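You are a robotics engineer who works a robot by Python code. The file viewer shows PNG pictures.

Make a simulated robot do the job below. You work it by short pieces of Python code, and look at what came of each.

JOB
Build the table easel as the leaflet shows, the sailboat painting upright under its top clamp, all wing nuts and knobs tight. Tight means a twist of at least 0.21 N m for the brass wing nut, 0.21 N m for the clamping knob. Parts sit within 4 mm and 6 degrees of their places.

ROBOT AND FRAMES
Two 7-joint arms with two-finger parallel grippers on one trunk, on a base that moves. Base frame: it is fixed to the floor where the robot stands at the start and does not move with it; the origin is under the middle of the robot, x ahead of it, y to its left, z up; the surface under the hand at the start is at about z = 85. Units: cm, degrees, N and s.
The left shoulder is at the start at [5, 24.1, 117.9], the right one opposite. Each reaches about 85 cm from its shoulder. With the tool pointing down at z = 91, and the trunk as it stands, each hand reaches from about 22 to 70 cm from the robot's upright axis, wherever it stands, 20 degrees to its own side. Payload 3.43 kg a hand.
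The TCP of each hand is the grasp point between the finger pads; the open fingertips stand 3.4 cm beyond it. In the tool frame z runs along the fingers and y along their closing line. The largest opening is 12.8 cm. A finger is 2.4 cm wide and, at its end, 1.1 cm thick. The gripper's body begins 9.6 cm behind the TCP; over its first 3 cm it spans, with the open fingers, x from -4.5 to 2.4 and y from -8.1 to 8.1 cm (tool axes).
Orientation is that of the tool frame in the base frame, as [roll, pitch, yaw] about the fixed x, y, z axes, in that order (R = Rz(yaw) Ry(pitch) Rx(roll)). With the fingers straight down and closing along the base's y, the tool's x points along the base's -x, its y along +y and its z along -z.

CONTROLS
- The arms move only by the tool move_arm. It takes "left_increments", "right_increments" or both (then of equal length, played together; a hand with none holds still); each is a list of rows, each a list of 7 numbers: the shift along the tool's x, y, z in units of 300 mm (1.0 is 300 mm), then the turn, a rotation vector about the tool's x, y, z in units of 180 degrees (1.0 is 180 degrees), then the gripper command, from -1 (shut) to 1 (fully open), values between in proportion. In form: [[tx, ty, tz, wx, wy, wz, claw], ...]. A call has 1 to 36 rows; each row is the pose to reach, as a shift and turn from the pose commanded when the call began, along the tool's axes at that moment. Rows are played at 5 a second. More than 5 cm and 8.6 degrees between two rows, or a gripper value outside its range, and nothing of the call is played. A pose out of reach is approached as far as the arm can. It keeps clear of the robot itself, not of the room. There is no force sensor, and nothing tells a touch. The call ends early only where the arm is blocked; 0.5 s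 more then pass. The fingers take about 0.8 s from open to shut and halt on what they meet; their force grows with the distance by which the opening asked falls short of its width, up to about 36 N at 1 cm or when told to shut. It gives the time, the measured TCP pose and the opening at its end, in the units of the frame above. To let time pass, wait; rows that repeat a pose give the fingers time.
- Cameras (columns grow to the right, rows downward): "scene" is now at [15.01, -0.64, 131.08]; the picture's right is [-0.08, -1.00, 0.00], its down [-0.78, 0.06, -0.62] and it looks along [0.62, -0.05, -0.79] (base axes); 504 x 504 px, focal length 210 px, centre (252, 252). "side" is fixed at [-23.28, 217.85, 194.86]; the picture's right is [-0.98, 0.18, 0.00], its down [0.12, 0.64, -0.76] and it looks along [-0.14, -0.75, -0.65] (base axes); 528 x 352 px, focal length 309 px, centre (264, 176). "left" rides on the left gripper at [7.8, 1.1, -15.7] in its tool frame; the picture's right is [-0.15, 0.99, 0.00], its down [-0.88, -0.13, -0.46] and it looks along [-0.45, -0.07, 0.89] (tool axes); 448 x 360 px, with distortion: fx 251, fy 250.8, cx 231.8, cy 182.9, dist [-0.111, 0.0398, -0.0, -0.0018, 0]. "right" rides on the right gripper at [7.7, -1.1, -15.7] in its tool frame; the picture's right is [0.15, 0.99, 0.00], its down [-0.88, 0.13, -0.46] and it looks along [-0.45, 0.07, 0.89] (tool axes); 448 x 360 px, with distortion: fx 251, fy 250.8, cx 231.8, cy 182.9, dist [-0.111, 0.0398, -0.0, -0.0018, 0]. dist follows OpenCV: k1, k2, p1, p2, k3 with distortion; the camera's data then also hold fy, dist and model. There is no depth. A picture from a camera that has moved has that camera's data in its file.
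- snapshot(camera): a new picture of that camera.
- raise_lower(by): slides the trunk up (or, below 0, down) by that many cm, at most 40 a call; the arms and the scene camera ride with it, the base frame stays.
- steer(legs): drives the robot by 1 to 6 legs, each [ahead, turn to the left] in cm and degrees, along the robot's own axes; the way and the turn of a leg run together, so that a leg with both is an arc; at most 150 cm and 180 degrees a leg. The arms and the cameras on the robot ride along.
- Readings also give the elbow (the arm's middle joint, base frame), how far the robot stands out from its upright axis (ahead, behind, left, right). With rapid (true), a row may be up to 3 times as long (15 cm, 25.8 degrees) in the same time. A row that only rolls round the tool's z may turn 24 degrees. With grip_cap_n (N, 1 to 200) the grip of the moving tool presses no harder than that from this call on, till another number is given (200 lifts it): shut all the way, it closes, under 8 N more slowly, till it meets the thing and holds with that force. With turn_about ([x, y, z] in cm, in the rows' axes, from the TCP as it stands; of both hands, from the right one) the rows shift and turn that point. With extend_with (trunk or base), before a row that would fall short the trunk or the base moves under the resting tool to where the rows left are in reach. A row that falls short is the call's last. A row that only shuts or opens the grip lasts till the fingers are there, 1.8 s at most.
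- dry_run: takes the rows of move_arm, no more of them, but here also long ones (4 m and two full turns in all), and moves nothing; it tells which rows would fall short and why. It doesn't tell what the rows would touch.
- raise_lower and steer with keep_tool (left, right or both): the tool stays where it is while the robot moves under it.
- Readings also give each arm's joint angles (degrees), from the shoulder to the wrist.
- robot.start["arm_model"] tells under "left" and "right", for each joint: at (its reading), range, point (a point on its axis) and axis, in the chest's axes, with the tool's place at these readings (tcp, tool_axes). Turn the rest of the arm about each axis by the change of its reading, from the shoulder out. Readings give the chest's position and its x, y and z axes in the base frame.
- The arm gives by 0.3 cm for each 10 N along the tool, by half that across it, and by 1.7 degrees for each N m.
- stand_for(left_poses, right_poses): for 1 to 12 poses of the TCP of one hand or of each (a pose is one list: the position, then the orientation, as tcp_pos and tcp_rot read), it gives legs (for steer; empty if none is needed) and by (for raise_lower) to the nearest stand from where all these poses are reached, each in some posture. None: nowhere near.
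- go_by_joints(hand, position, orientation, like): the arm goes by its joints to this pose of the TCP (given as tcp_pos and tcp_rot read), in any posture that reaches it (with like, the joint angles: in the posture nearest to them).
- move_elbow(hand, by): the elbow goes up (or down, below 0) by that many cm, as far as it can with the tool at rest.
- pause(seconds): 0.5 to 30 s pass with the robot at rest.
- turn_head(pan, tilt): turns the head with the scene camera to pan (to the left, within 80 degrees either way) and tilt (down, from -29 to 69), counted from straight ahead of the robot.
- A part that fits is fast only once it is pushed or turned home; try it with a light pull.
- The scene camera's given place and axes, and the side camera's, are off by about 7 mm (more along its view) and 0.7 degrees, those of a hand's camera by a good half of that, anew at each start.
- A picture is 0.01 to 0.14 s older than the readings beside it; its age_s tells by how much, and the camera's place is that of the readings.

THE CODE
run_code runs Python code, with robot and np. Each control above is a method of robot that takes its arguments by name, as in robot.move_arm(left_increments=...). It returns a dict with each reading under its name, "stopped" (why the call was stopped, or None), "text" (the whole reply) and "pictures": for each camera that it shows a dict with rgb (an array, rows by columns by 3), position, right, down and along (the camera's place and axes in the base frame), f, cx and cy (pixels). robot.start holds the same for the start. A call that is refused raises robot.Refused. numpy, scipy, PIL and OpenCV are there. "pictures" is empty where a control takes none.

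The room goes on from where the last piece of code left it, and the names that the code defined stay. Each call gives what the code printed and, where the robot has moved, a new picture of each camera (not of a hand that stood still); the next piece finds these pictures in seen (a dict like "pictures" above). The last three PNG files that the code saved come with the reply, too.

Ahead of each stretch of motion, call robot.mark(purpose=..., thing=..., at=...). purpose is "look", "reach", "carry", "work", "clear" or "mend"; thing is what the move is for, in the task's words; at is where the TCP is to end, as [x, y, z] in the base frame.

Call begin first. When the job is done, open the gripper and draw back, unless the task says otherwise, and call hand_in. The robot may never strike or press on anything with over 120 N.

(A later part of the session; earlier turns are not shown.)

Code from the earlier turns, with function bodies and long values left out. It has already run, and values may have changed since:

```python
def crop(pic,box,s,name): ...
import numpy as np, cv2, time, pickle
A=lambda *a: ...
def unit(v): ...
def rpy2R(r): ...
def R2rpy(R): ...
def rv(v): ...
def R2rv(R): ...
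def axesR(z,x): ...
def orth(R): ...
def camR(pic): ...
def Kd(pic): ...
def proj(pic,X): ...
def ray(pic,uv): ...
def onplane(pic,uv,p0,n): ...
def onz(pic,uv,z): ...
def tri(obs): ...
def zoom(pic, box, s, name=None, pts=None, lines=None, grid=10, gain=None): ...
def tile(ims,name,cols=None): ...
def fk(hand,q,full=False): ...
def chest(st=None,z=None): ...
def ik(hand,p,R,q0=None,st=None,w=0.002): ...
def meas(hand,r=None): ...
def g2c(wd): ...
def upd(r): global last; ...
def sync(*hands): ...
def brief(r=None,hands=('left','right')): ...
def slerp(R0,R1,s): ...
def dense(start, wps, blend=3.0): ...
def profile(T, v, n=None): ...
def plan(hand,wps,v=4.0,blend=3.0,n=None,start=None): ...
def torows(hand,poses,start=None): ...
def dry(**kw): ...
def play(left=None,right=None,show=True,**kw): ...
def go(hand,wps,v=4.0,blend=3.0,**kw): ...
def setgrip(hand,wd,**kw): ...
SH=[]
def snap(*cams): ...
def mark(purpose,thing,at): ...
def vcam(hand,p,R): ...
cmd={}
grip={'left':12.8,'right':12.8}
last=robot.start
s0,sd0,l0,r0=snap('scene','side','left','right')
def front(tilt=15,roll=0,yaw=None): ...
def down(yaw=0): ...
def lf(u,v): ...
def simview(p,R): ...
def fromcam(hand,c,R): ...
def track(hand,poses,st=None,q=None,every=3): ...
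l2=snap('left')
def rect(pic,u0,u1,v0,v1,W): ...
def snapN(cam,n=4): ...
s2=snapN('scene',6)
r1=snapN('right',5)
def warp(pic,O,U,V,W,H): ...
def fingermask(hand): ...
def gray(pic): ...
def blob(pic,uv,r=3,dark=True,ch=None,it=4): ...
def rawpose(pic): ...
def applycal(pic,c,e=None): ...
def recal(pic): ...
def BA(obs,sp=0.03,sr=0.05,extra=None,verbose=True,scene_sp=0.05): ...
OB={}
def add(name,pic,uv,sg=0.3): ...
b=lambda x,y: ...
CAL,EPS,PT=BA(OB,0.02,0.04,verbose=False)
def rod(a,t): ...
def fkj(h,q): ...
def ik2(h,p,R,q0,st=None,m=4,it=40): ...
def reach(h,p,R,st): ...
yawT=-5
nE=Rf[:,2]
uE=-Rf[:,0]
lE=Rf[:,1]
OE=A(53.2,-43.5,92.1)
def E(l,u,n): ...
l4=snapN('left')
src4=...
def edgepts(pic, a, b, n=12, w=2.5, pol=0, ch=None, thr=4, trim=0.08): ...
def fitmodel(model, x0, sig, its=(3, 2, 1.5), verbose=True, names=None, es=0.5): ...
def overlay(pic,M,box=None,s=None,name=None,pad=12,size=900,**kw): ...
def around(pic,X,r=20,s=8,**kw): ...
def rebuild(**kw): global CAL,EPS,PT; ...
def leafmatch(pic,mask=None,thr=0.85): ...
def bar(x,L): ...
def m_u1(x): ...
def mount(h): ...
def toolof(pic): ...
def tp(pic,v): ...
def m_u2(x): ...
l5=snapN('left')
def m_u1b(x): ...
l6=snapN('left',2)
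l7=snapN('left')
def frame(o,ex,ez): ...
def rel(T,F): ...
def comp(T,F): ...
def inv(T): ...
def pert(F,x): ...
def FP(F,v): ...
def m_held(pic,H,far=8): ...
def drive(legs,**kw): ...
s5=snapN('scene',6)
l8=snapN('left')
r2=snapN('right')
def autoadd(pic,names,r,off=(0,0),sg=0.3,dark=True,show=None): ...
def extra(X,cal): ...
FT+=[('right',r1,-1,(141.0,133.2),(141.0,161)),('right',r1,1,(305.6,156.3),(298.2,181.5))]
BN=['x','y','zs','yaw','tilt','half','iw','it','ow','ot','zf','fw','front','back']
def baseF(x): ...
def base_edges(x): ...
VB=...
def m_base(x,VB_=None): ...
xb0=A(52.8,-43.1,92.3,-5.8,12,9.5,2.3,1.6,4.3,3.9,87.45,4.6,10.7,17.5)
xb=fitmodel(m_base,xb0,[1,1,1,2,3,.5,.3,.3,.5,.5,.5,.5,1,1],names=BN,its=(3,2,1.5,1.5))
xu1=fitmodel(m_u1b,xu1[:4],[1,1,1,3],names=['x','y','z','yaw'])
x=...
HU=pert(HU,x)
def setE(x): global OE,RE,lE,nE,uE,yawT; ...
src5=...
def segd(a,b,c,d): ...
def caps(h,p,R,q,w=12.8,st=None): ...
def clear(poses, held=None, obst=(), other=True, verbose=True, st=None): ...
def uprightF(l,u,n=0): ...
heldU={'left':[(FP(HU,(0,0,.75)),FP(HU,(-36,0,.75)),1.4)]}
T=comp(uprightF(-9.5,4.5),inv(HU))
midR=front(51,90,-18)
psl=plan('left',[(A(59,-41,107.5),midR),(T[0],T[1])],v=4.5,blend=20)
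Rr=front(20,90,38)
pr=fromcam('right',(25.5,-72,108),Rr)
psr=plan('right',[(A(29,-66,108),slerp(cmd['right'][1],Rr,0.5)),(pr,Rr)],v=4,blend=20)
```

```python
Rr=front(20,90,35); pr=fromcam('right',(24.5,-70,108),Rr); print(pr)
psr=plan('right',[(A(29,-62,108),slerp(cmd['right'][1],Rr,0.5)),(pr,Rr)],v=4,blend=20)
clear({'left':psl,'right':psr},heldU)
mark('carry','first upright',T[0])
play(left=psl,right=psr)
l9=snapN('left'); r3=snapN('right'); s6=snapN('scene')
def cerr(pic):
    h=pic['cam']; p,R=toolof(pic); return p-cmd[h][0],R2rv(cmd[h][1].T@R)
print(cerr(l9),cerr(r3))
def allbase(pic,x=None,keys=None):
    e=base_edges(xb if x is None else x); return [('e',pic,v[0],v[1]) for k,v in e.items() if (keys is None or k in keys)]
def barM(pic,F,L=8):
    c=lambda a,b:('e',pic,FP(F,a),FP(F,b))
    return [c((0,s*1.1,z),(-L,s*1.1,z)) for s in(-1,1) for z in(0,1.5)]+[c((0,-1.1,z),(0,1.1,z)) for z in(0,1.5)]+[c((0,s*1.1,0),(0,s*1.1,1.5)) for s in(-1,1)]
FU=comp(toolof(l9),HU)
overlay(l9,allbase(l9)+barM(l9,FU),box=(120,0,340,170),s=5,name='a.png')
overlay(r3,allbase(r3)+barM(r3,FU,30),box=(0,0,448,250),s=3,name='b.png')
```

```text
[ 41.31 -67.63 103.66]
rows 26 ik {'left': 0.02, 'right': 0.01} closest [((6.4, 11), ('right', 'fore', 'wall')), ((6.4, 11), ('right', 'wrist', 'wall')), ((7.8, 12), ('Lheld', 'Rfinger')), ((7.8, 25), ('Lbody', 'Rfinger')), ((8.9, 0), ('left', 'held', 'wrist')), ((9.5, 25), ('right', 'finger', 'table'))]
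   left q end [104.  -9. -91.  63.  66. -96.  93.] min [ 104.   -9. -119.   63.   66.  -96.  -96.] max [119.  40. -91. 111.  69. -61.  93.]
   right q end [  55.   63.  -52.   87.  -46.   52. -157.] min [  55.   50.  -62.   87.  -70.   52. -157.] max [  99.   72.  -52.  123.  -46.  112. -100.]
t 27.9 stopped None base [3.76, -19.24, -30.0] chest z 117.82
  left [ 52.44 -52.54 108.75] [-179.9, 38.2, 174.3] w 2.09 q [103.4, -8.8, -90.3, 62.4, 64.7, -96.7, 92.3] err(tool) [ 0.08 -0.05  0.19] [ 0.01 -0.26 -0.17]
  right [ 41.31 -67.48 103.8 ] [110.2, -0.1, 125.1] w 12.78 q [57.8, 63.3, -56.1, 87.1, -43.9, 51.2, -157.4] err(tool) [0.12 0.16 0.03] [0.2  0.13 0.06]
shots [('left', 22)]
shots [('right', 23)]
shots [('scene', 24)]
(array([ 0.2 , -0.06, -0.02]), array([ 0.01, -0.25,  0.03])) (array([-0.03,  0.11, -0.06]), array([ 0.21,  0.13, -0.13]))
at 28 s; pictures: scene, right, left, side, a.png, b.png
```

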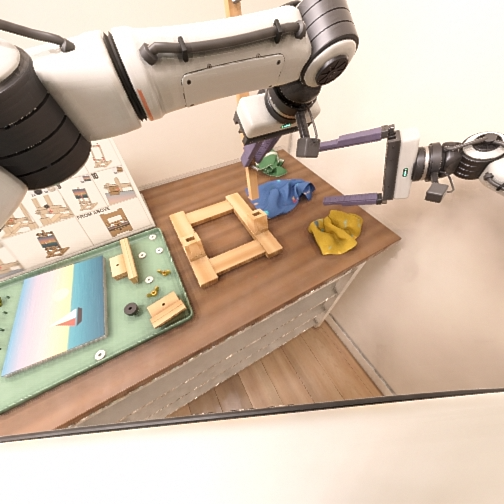

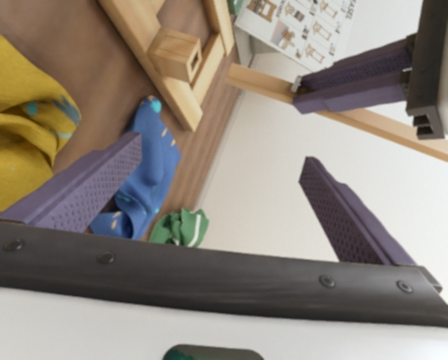

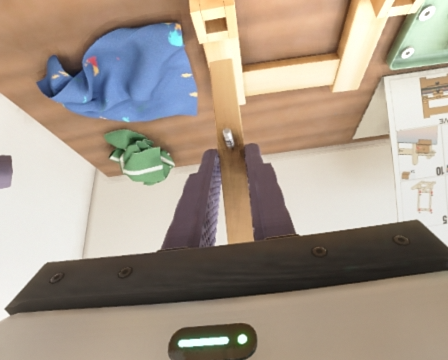

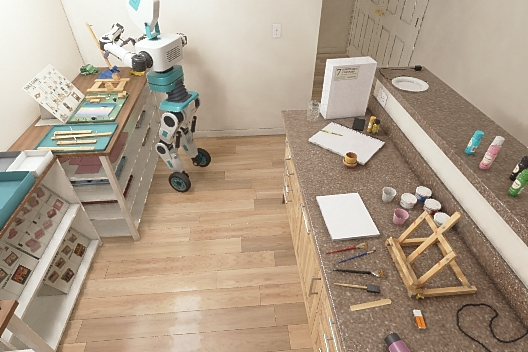

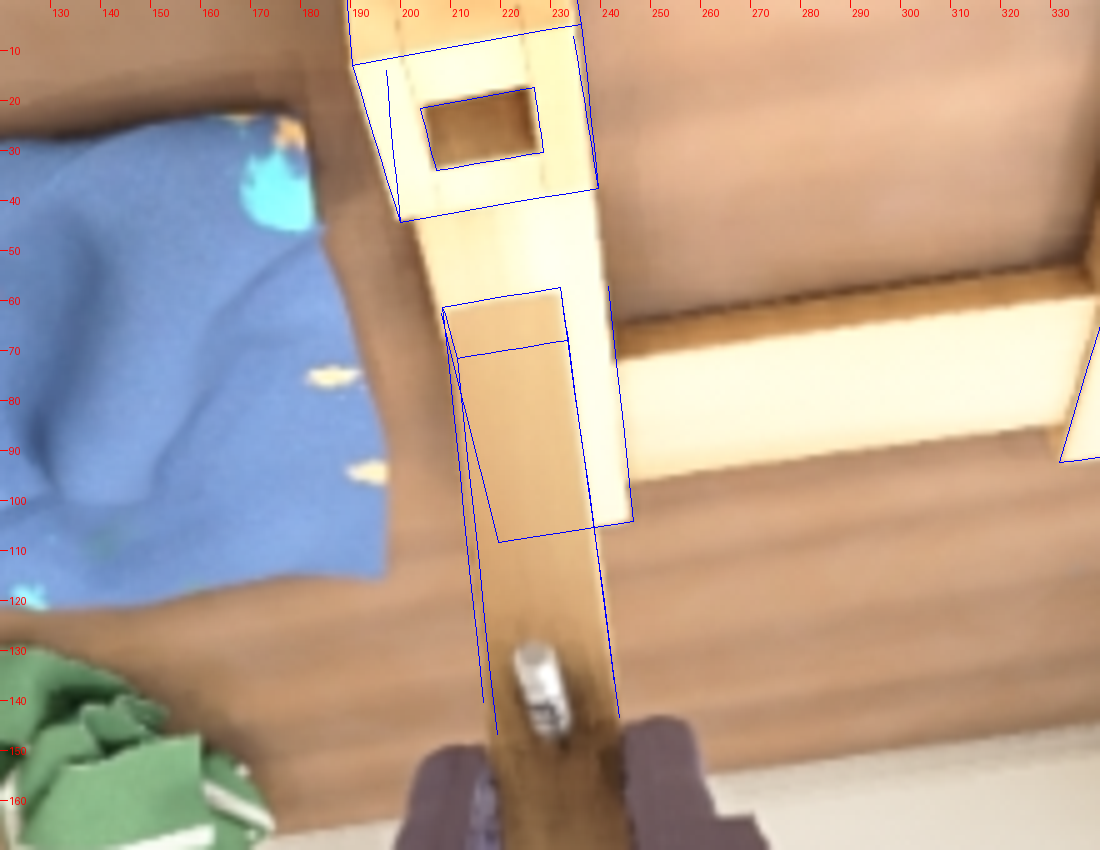

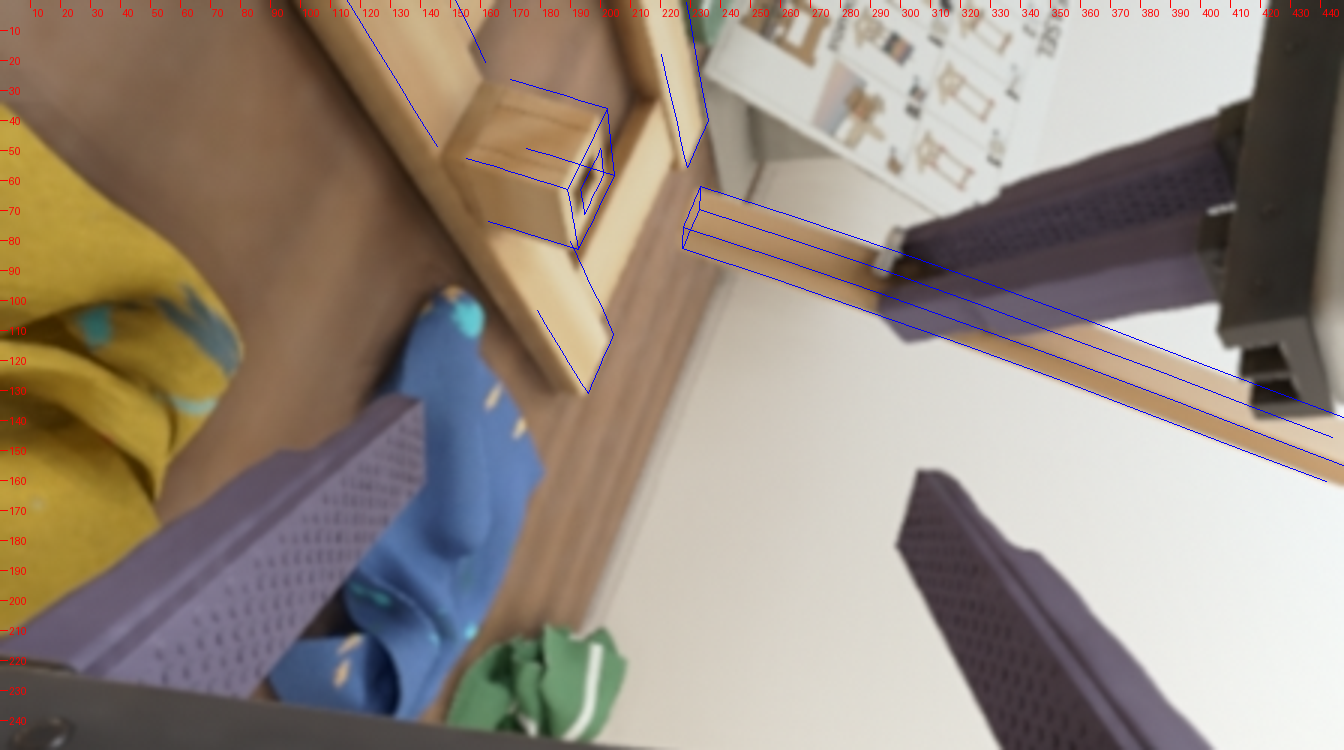

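```python
ims=autoadd(l9,['w4','w6'],3)
print(leafmatch(l9),leafmatch(r3,thr=0.8))
rebuild(extra=extra)
VB+=[(l9,'Rif Rib Ril Rir Ror Rol Rof RFl2 LFb LFr2'),(r3,'Rif Rib Ril Rir Rvfl Rvfr Rvbr Rof Ror RFb RFr2')]
xb=fitmodel(m_base,xb,[1,1,1,2,3,.5,.3,.3,.5,.5,.5,.5,1,1],names=BN,its=(2,1.5,1.5))
def m_up(x,F0,pl,pr,top=True,lo=0):
    F=pert(F0,x); t=x[6]; w=x[7]/2; c=lambda pic,a,b,**o:('e',pic,FP(F,a),FP(F,b),o)
    M=[c(pl,(-lo,w,0),(-8,w,0)),c(pl,(-lo,-w,0),(-8,-w,0))]
    if lo==0: M+=[c(pl,(0,w,0),(0,-w,0),n=5,trim=.2)]
    if pr is not None:
        M+=[c(pr,(-lo,w,0),(-6.5,w,0)),c(pr,(-lo,-w,0),(-6.5,-w,0),w=1.5),c(pr,(-lo,-w,t),(-7.5,-w,t))]
        if lo==0: M+=[c(pr,(0,w,0),(0,-w,0),n=4,trim=.25),c(pr,(0,-w,t),(0,-w,0),n=2,trim=.35)]
        if top: M+=[c(pr,(-17,-w,t),(-28,-w,t)),c(pr,(-19,w,0),(-23,w,0)),c(pr,(-17,-w,0),(-28,-w,0),w=1.5)]
    return M
UN=['dx','dy','dz','rx','ry','rz','t','w']
FU=comp(toolof(l9),HU)
xx=fitmodel(lambda x:m_up(x,FU,l9,r3),[0,0,0,0,0,0,1.5,2.2],[.3,.3,.3,.5,1,1,.2,.1],names=UN)
tile([overlay(r3,m_base(xb)+m_up(xx,FU,l9,r3),box=(140,15,300,125),s=7),zoom(r3,(140,15,300,125),7)],'a.png',1)
zoom(l9,(180,0,260,80),10,'b.png',grid=5)
```

```text
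0 2
left [ 0.13  0.28 -0.26  0.19 -0.63  0.17] +- [0.05 0.04 0.05 0.07 0.06 0.05]
right [0.59 0.37 0.6  0.08 0.14 0.05] +- [0.07 0.08 0.08 0.1  0.09 0.06]
scene [-0.22 -0.01 -0.66 -0.28 -0.39  0.36] +- [0.07 0.1  0.07 0.08 0.06 0.05]
  0 scene 14 rms 0.12 worst w2 0.2 eps [ 0.    0.    0.   -0.    0.01  0.  ]
  2 left 27 rms 0.13 worst sockL 0.4 eps [ 0.01 -0.    0.    0.    0.03  0.02]
  4 left 33 rms 0.11 worst w1 0.3 eps [-0.02  0.01  0.01 -0.07 -0.04 -0.04]
  6 left 26 rms 0.08 worst lf26 0.2 eps [ 0.05  0.    0.01 -0.01  0.04  0.05]
  10 left 16 rms 0.1 worst lf33 0.2 eps [ 0.01 -0.01 -0.01  0.02  0.04 -0.01]
  11 scene 43 rms 0.19 worst bFRib 0.5 eps [ 0.    0.01 -0.01 -0.   -0.   -0.01]
  12 right 15 rms 0.28 worst bFRi 0.4 eps [ 0.    0.02  0.   -0.09  0.01 -0.02]
  13 left 5 rms 0.19 worst nB 0.4 eps [-0.    0.02 -0.01 -0.03 -0.02  0.01]
  14 scene 42 rms 0.13 worst lf10 0.4 eps [ 0.    0.01  0.   -0.    0.   -0.01]
  15 left 5 rms 0.04 worst xAH2 0.1 eps [-0.    0.01  0.   -0.02  0.   -0.01]
  17 left 9 rms 0.17 worst lf28 0.2 eps [-0.04 -0.03  0.01  0.07 -0.09 -0.02]
  19 scene 25 rms 0.19 worst bFRi 0.5 eps [-0.01 -0.02 -0.    0.   -0.01  0.02]
  20 left 1 rms 0.35 worst lf33 0.4 eps [-0.01 -0.01 -0.01  0.02 -0.04  0.01]
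  21 right 9 rms 0.2 worst w4 0.3 eps [-0.01 -0.    0.01  0.01 -0.09 -0.  ]
  22 left 2 rms 0.13 worst w4 0.2 eps [ 0.   -0.01 -0.01  0.03  0.02 -0.  ]
  23 right 2 rms 0.22 worst lf9 0.2 eps [ 0.01 -0.   -0.01  0.04  0.06  0.02]
fit x=52.78(0.01) y=-43.11(0.01) zs=92.15(0.02) yaw=-6.26(0.04) tilt=11.28(0.42) half=9.50(0.01) iw=2.17(0.03) it=1.60(0.03) ow=4.28(0.02) ot=3.99(0.03) zf=87.30(0.02) fw=4.70(0.03) front=10.65(0.02) back=17.44(0.03)
  res 19e:-0.1 19e:0.2 19e:0.1 19e:0.1 19e:-0.2 19e:0.1 19e:-0.2 19e:0.0 19e:-0.0 19e:0.1 19e:0.0 19e:0.0 19e:-0.1 19e:-0.0 19e:0.1 19e:0.3 19e:0.2 19e:-0.3 20e:-0.1 20e:0.1 20e:0.2 20e:-0.2 20e:-0.4 20e:0.0 20e:0.6 20e:-0.2 20e:0.4 12e:-0.1 12e:0.3 12e:-0.2 12e:-0.2 12e:-0.2 12e:0.2 12e:0.0 12e:-0.1 12e:0.7 11e:-0.2 11e:0.1 11e:-0.3 11e:-0.3 11e:-0.1 11e:-0.5 11e:0.3 11e:-0.1 11e:-0.4 11e:-0.1 11e:-0.2 2e:-0.1 2e:-0.1 2e:-0.6 2e:-0.5 2e:-0.6 2e:0.4 2e:-0.0 21e:0.1 21e:0.2 21e:0.1 21e:0.6 22e:-0.1 22e:-0.2 22e:0.4 22e:0.6 22e:0.1 22e:0.2 22e:-0.1 22e:-0.2 22e:-0.1 22e:-0.0 23e:0.7 23e:1.2 23e:-0.9 23e:-0.1 23e:0.4 23e:-0.1 23e:-0.2 23e:1.1 23e:-1.0 23e:0.3 23e:-0.2
fit dx=0.05(0.03) dy=0.03(0.02) dz=0.06(0.04) rx=0.71(0.84) ry=0.36(0.39) rz=-0.36(0.29) t=1.53(0.04) w=2.10(0.02)
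  res 22e:0.0 22e:-0.3 22e:0.3 23e:-0.1 23e:0.8 23e:0.1 23e:-0.3 23e:0.4 23e:-0.0 23e:-0.1 23e:0.2
at 28 s; pictures: a.png, b.png
```

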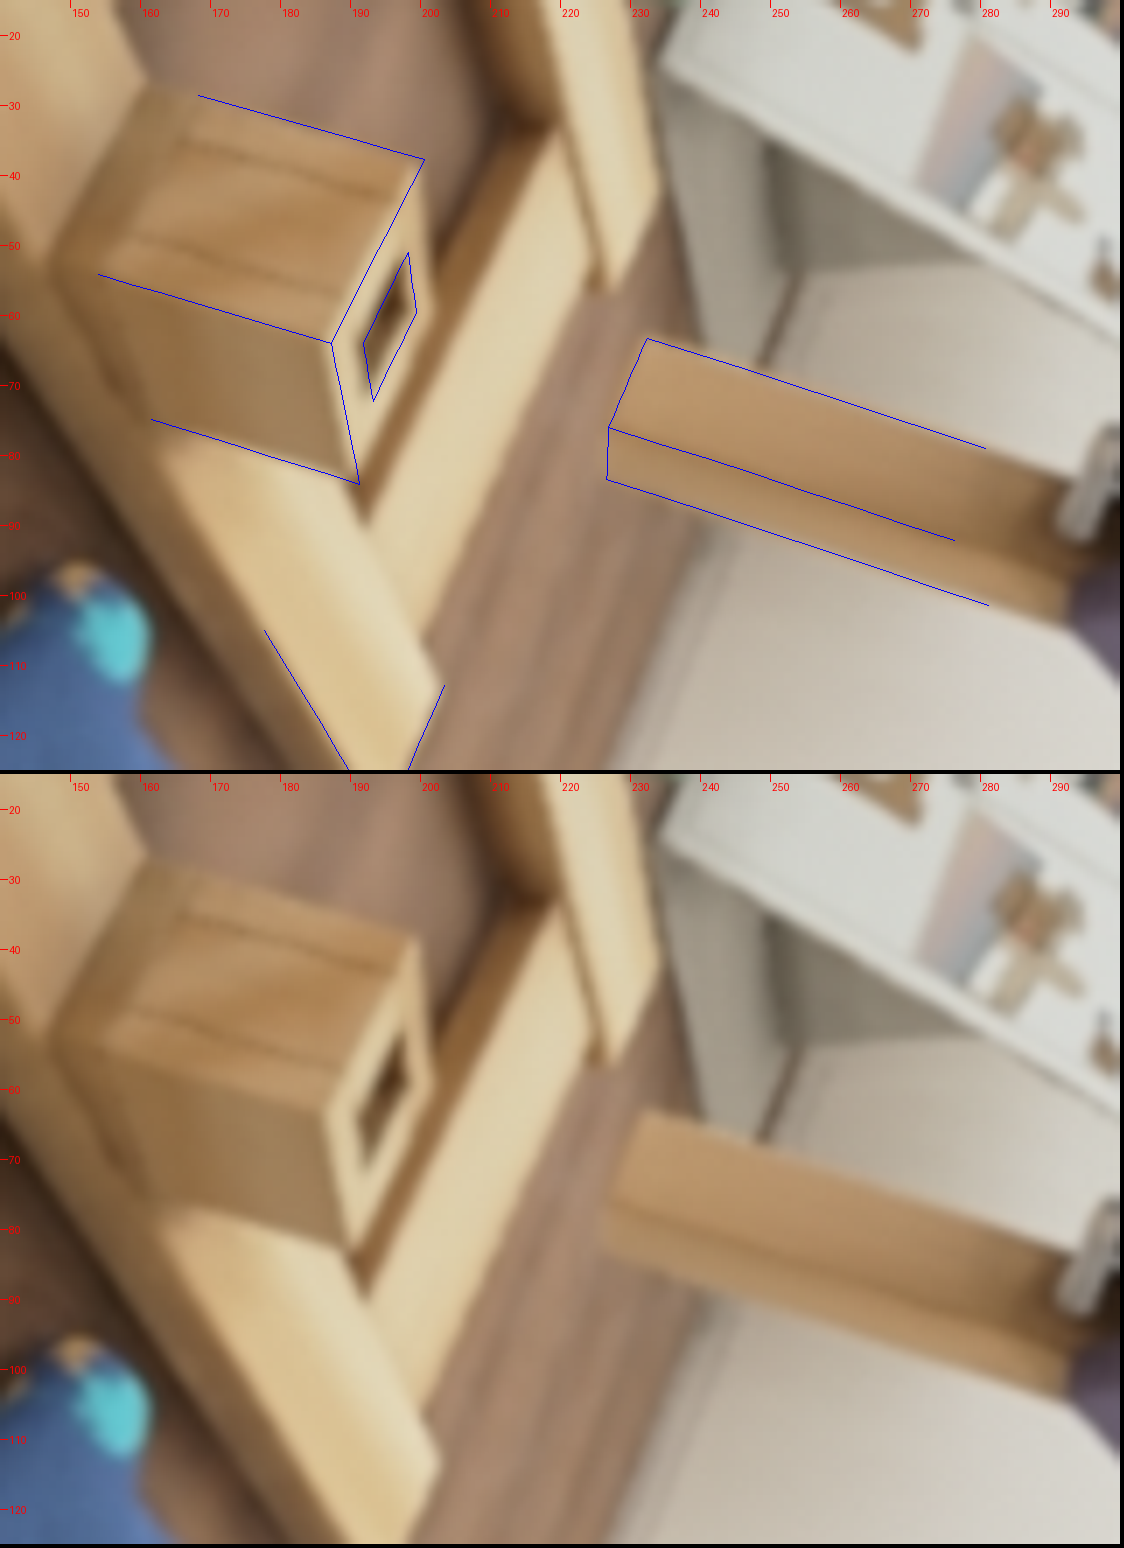

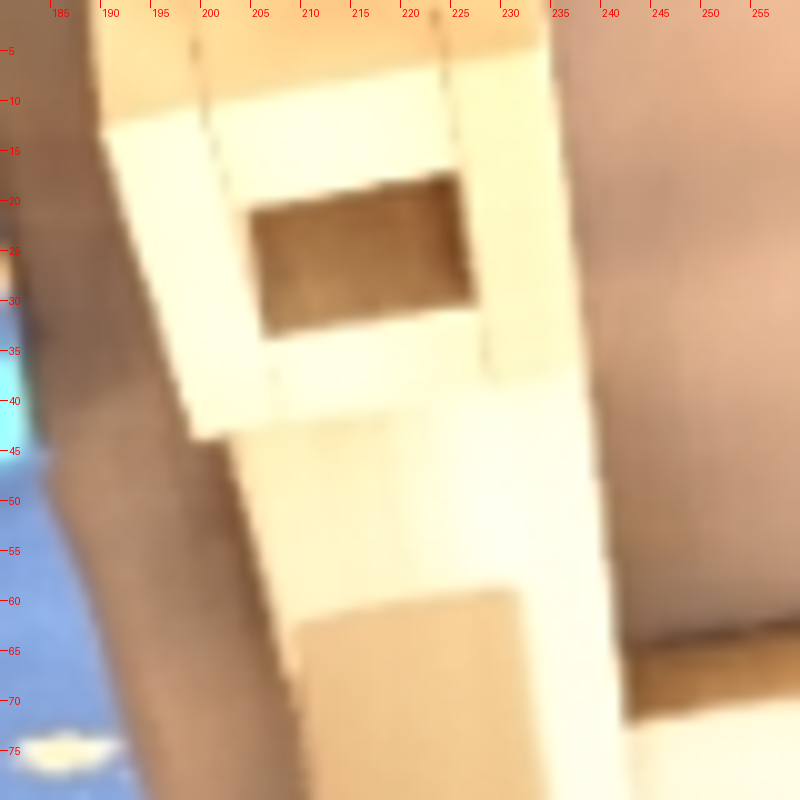

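```python
src4=src4.replace("img=pic['rgb'].astype(np.float32); img=img if ch","img=(255*(pic['rgb']/255.)**2.0).astype(np.float32); img=img if ch").replace("thr=4,","thr=2,")
open('lib4.py','w').write(src4); exec(src4)
xb=fitmodel(m_base,xb,[1,1,1,2,3,.5,.3,.3,.5,.5,.5,.5,1,1],names=BN,its=(2,1.5,1.5))
xx=fitmodel(lambda x:m_up(x,FU,l9,r3),[0,0,0,0,0,0,1.5,2.2],[.3,.3,.3,.5,1,1,.2,.1],names=UN)
def resync(pic): cmd[pic['cam']]=toolof(pic)
xb[4]=12; setE(xb)
HU=rel(toolof(l9),pert(FU,xx*A(1,1,.6,0,.5,.5,0,0))); print(HU[0],R2rv(HU[1]))
resync(l9)
T=comp(uprightF(-9.5,0.6),inv(HU))
mark('carry','first upright',comp(uprightF(-9.5,-4.5),inv(HU))[0])
go('left',[T],v=1.5)
l10=snapN('left'); r4=snapN('right'); print(cerr(l10))
tile([zoom(l10,(180,20,260,100),9,grid=5),zoom(r4,(165,25,245,105),9,grid=5)],'a.png')
```

```text
fit x=52.78(0.01) y=-43.11(0.01) zs=92.15(0.02) yaw=-6.25(0.04) tilt=11.13(0.41) half=9.50(0.01) iw=2.21(0.03) it=1.64(0.03) ow=4.27(0.02) ot=3.97(0.02) zf=87.30(0.02) fw=4.65(0.03) front=10.62(0.02) back=17.42(0.03)
  res 19e:-0.1 19e:0.1 19e:0.1 19e:0.1 19e:-0.2 19e:0.1 19e:-0.2 19e:-0.0 19e:-0.1 19e:0.2 19e:0.1 19e:0.0 19e:-0.1 19e:-0.0 19e:0.1 19e:0.4 19e:0.2 19e:-0.2 20e:-0.1 20e:0.1 20e:0.2 20e:-0.1 20e:-0.5 20e:0.0 20e:0.6 20e:-0.2 20e:0.4 12e:-0.0 12e:0.1 12e:-0.1 12e:-0.3 12e:-0.1 12e:0.1 12e:0.0 12e:-0.1 12e:0.5 11e:-0.2 11e:0.1 11e:-0.3 11e:-0.3 11e:0.0 11e:-0.4 11e:0.3 11e:-0.1 11e:-0.4 11e:-0.1 11e:-0.2 2e:-0.1 2e:-0.1 2e:-0.5 2e:-0.6 2e:-0.5 2e:0.5 2e:0.0 21e:0.0 21e:0.3 21e:0.0 21e:0.5 22e:-0.2 22e:-0.1 22e:0.4 22e:0.5 22e:0.2 22e:0.2 22e:-0.1 22e:-0.1 22e:-0.2 22e:-0.2 23e:0.9 23e:1.1 23e:-0.8 23e:-0.1 23e:0.3 23e:-0.1 23e:0.0 23e:0.9 23e:-0.9 23e:0.4 23e:-0.1
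fit dx=0.05(0.03) dy=0.04(0.02) dz=0.04(0.04) rx=0.66(0.80) ry=0.29(0.39) rz=-0.28(0.28) t=1.58(0.04) w=2.10(0.02)
  res 22e:0.0 22e:-0.2 22e:0.4 23e:-0.1 23e:0.6 23e:0.1 23e:-0.2 23e:1.0 23e:-0.0 23e:-0.1 23e:0.2
[ 7.79 -0.02  9.32] [  0.2  -39.92  -0.08]
t 29.4 stopped None base [3.75, -19.24, -30.0] chest z 117.86
  left [ 51.4  -52.58 104.89] [-180.0, 38.0, 174.0] w 2.09 q [100.3, -8.7, -93.2, 66.2, 63.4, -95.2, 96.9] err(tool) [ 0.18 -0.04  0.04] [ 0.06  0.08 -0.21]
shots [('left', 25)]
shots [('right', 26)]
(array([ 0.01,  0.06, -0.08]), array([ 0.08,  0.01, -0.14]))
at 29 s; pictures: scene, left, side, a.png
```

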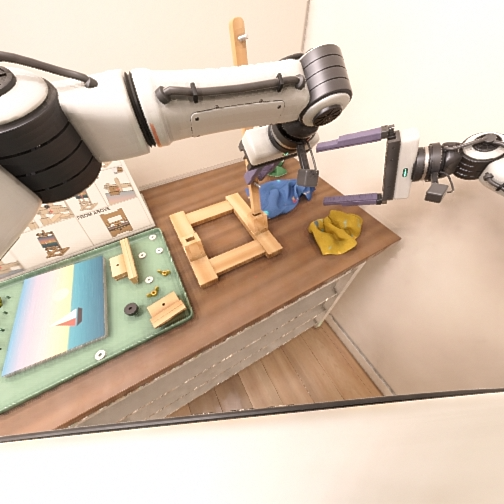

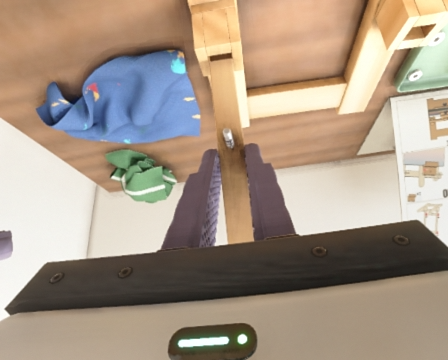

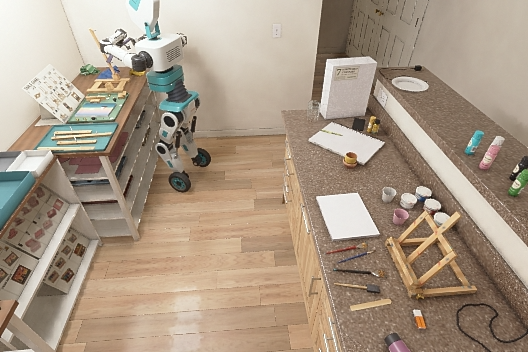

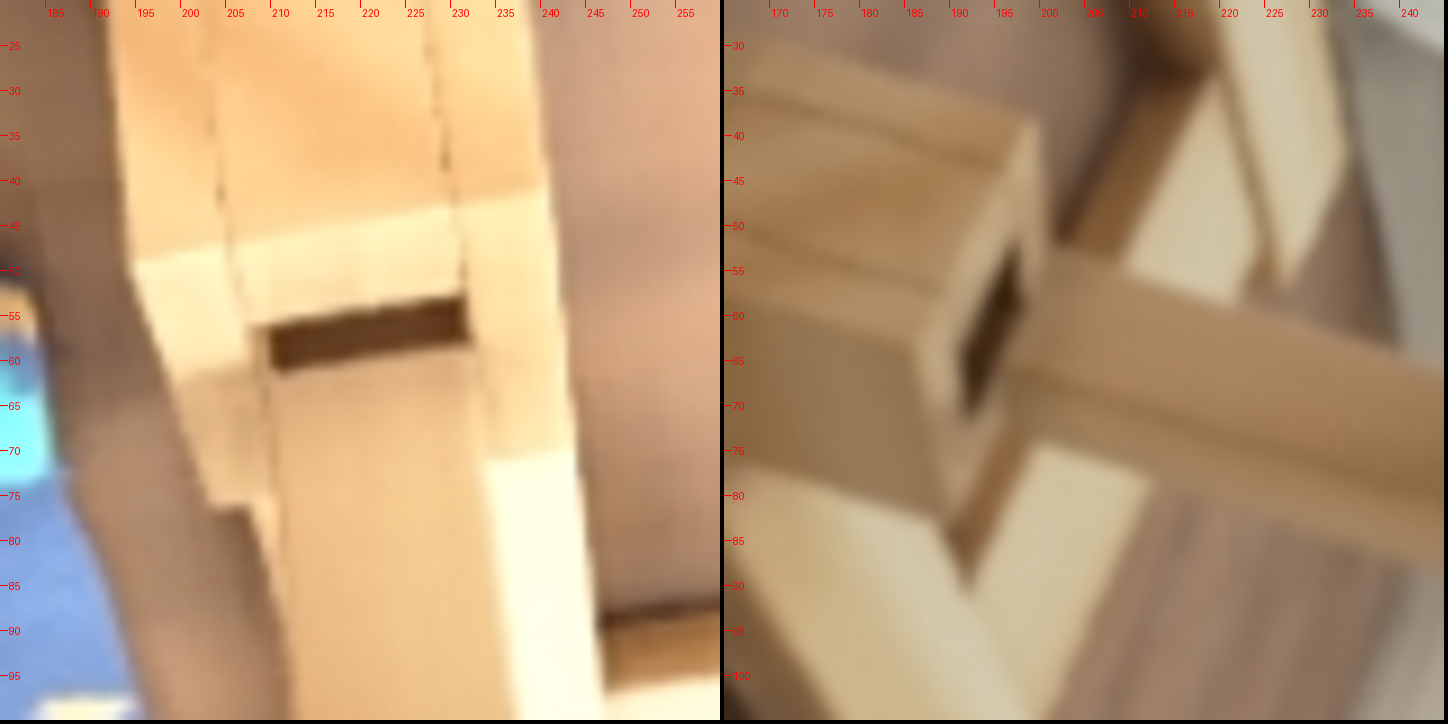

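```python
def shifted(pic,du,dv):
    o=dict(pic); o['cx']=pic['cx']+du; o['cy']=pic['cy']+dv; return o
def m_rel(x,pl,pr,side,FU,keysl,keysr):
    xb2=xb.copy(); xb2[:3]+=RE@x[:3]; xb2[6:10]+=x[8:12]
    prs=shifted(pr,x[6],x[7]) if pr is not None else None
    M=m_base(xb2,[(pl,keysl)]+([(prs,keysr)] if pr is not None else []))
    F=(FU[0]+RE@x[3:6],FU[1]); w=x[13]/2; t=x[12]
    c=lambda pic,a,b,**o:('e',pic,FP(F,a),FP(F,b),o)
    M+=[c(pl,(-1.2,w,0),(-8,w,0)),c(pl,(-3.5,-w,0),(-8,-w,0)),c(pl,(0,w,0),(0,-w,0),n=5,trim=.2)]
    if pr is not None: M+=[c(prs,(-.3,w,0),(-6.5,w,0)),c(prs,(-.5,-w,t),(-7.5,-w,t))]
    return M
RN=['sn','sl','su','bn','bl','bu','du','dv','iw','it','ow','ot','t','w']
FU=comp(toolof(l10),HU)
f=lambda x:m_rel(x,l10,r4,'R',FU,'Rif Rof Rol Ror Rvfl Rvfr','Rif Rib Ril Rir Rvfl Rvfr Rvbr Rof Ror')
xr=fitmodel(f,[0]*12+[1.55,2.15],[.15]*3+[.08]*3+[1,1]+[.1]*4+[.1,.1],names=RN,its=(2,1.5,1.5))
cen=FP((FU[0]+RE@xr[3:6],FU[1]),(0,0,xr[12]/2)); print('bar end centre - socket centre (n,l,u)',RE.T@(cen-E(-9.5,0,0))-xr[:3])
M=f(xr)
def ov2(pic,M,box,s): return zoom(pic,box,s,grid=5,lines=[proj(m[1],np.linspace(m[2],m[3],6)) for m in M if m[0]=='e' and m[1]['id']==pic['id']],pts=[proj(m[1],m[2]) for m in M if m[0]=='p' and m[1]['id']==pic['id']])
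tile([ov2(l10,M,(180,20,260,100),9),ov2(r4,M,(165,25,245,105),9)],'a.png')
print(R2rv(axesR(nE,-uE).T@FU[1]))
```

```text
fit sn=0.10(0.07) sl=0.01(0.01) su=-0.07(0.06) bn=0.02(0.06) bl=-0.02(0.01) bu=0.06(0.05) du=-1.17(0.41) dv=-0.09(0.25) iw=0.05(0.10) it=-0.01(0.06) ow=-0.02(0.02) ot=0.05(0.05) t=1.57(0.05) w=2.11(0.02)
  res 25e:-0.0 25e:0.0 25e:-0.1 25e:-0.1 25e:-0.4 25e:-0.0 26e:-0.0 26e:-0.2 26e:0.4 26e:-0.1 26e:0.2 26e:-0.1 26e:-0.1 26e:0.3 26e:0.0 25e:-0.0 25e:0.0 25e:0.1 26e:0.1 26e:-0.0
bar end centre - socket centre (n,l,u) [-0.03 -0.01  0.66]
[-0.03  0.01 -0.16]
at 29 s; pictures: a.png
```

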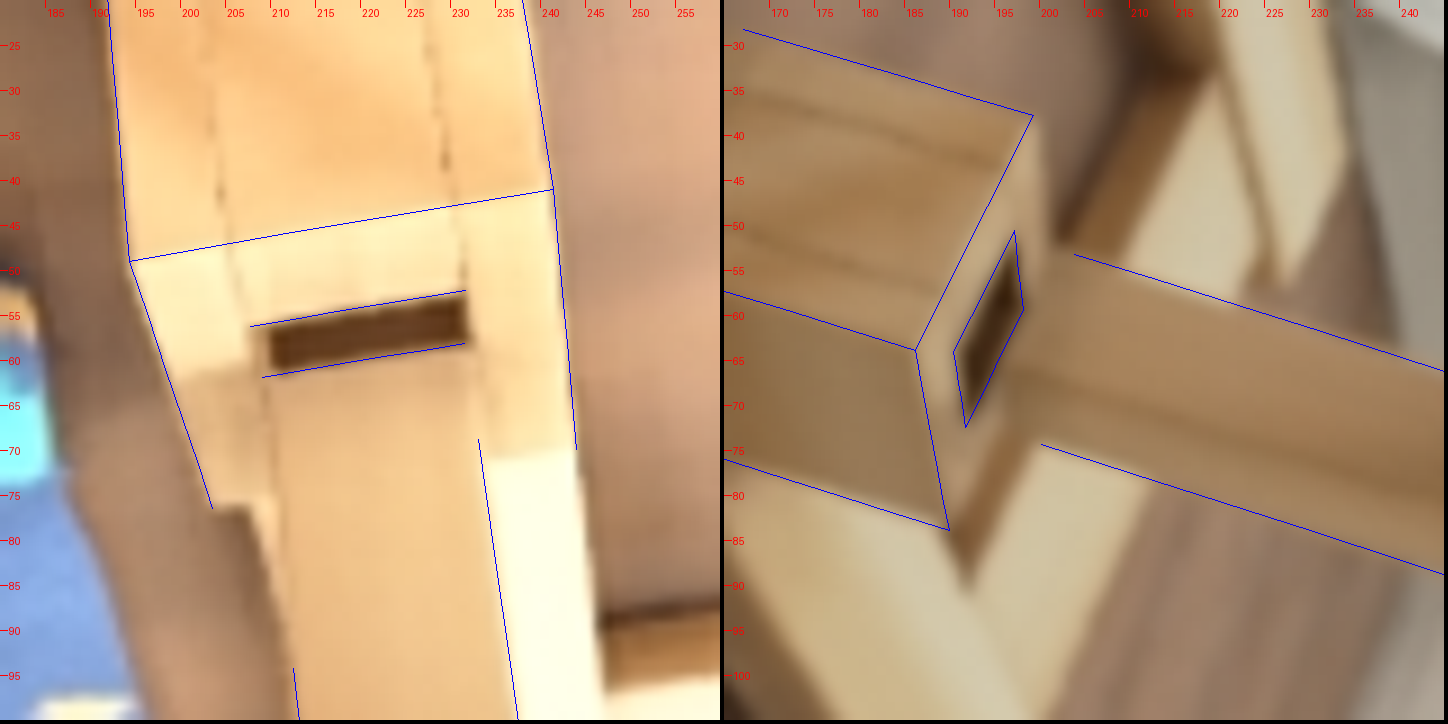

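```python
def nudge(hand,d,v=0.6,dR=None,g=None,**kw):
    p,R=cmd[hand]; return go(hand,[(p+A(d),R if dR is None else dR@R,g)],v=v,**kw)
resync(l10)
nudge('left',0.03*nE+0.01*lE-1.3*uE,v=0.4)
l11=snapN('left',2); r5=snapN('right',2); e=cerr(l11); print(RE.T@e[0],e[1])
tile([zoom(l11,(180,20,260,100),8,grid=5),zoom(r5,(165,25,245,105),8,grid=5)],'a.png')
```

```text
t 30.6 stopped None base [3.75, -19.24, -30.0] chest z 117.86
  left [ 50.98 -52.52 103.6 ] [-179.9, 37.9, 174.0] w 2.09 q [99.0, -8.6, -93.8, 67.0, 62.6, -94.7, 98.1] err(tool) [ 0.28 -0.1  -0.13] [ 0.08  0.17 -0.07]
shots [('left', 27)]
shots [('right', 28)]
[0.06 0.05 0.13] [-0.07  0.11 -0.1 ]
at 31 s; pictures: scene, left, side, a.png
```

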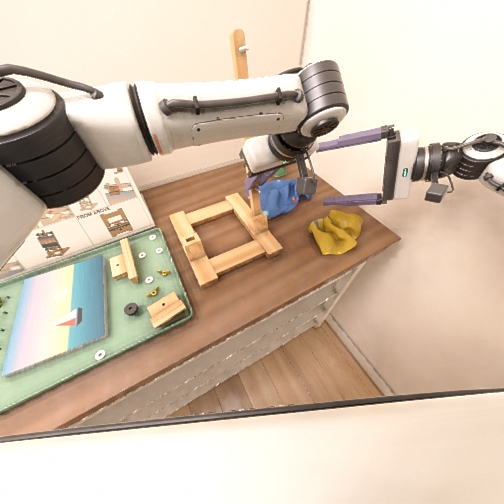

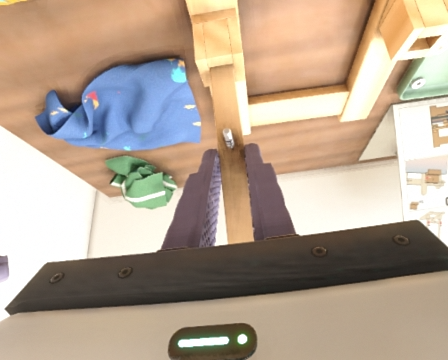

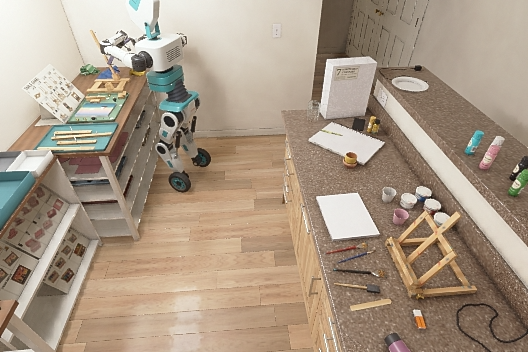

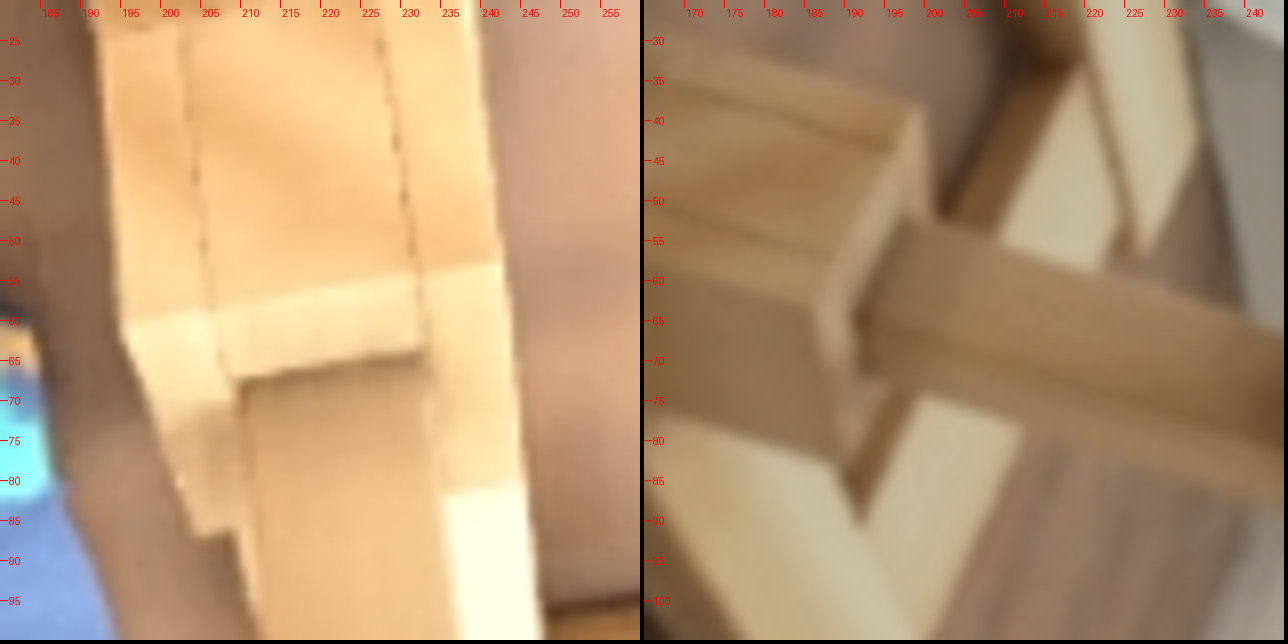

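```python
def depth(pic,side):
    F=comp(toolof(pic),HU); return RE.T@(FP(F,(0,0,0.77))-E(side,0,0))
mark('work','first upright',cmd['left'][0]-4.4*uE)
for step in (3.6,0.6,0.6):
    nudge('left',-step*uE,v=1.0 if step>1 else 0.4,show=False)
    pic=snapN('left',2); e=cerr(pic); print(step,'err',RE.T@e[0],e[1],'end at',depth(pic,-9.5),'stud',blob(pic,(226.5,130.8),4,dark=False),last['left_gripper_width'])
    if (RE.T@e[0])[2]>0.35: break
l12=pic; r6=snapN('right',2)
tile([zoom(l12,(180,70,270,160),7,grid=5),zoom(r6,(165,25,275,115),7,grid=5)],'a.png')
print(blob(l11,(226.5,130.8),4,dark=False))
```

```text
shots [('left', 29)]
3.6 err [-0.06  0.03  0.17] [ 0.08 -0.04 -0.07] end at [ 0.01  0.04 -4.2 ] stud [229.8  135.65] 2.09
shots [('left', 30)]
0.6 err [-0.21 -0.04  0.8 ] [-0.02 -0.54 -0.16] end at [-0.03 -0.01 -4.14] stud [229.78 135.73] 2.09
shots [('right', 31)]
[229.84 135.49]
at 33 s; pictures: scene, left, side, a.png
```

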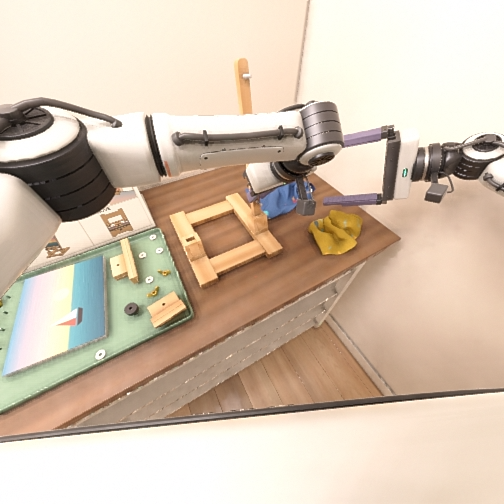

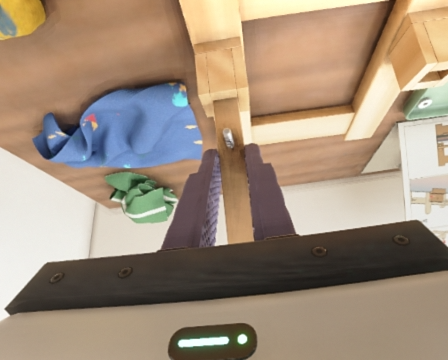

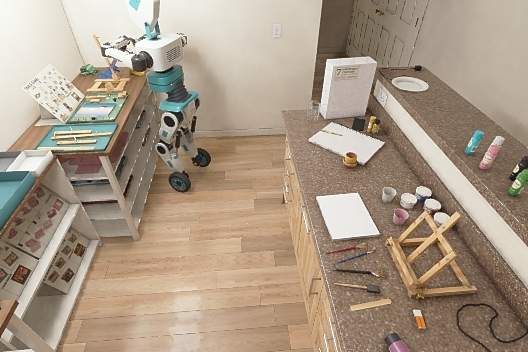

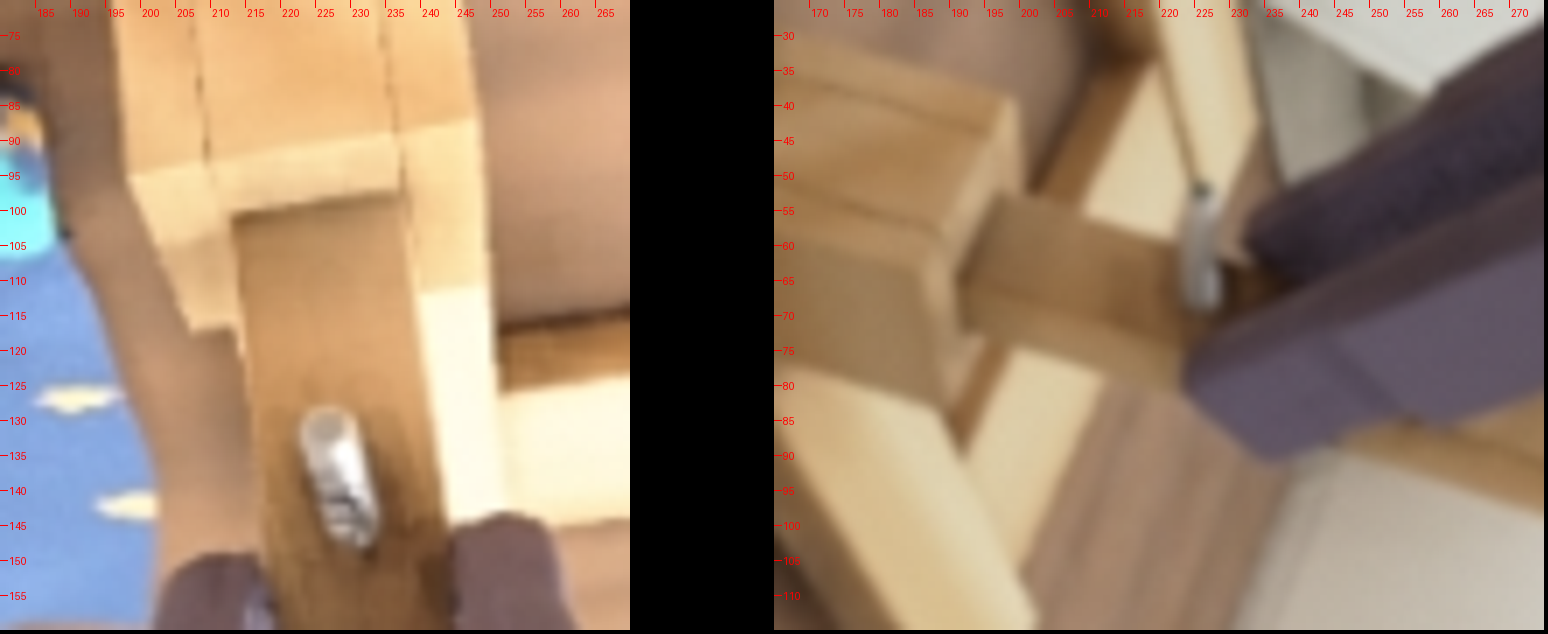

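```python
def flow(a,b,box):
    g1=gray(a)[box[1]:box[3],box[0]:box[2]]; g2=gray(b)[box[1]:box[3],box[0]:box[2]]
    Wm=np.eye(2,3,dtype=np.float32)
    try: cc,Wm=cv2.findTransformECC(g1,g2,Wm,cv2.MOTION_TRANSLATION,(3,100,1e-5),None,3)
    except Exception as ex: return 'fail'
    return Wm[:,2].round(2),round(cc,3)
nudge('left',1.05*uE,v=0.5,show=False)
l13=snapN('left',2); r7=snapN('right',3); e=cerr(l13); print('err',RE.T@e[0],e[1],'end at',depth(l13,-9.5))
print('socket',flow(r6,r7,(145,25,190,85)),'stud',flow(r6,r7,(218,46,232,72)),'cloth',flow(r6,r7,(20,80,90,150)), 'socket since before',flow(r4,r6,(145,25,190,85)))
tile([zoom(r6,(140,15,275,115),6,grid=5),zoom(r7,(140,15,275,115),6,grid=5)],'a.png')
```

```text
shots [('left', 32)]
shots [('right', 33)]
err [-0.14 -0.08  0.04] [-0.01  0.07  0.  ] end at [-0.09 -0.04 -3.89]
socket (array([ 0.08, -0.59], dtype=float32), 0.994) stud (array([ 0.18, -0.12], dtype=float32), 0.927) cloth (array([-0.01, -0.61], dtype=float32), 0.996) socket since before (array([-0.18,  0.53], dtype=float32), 0.935)
at 34 s; pictures: scene, left, side, a.png
```

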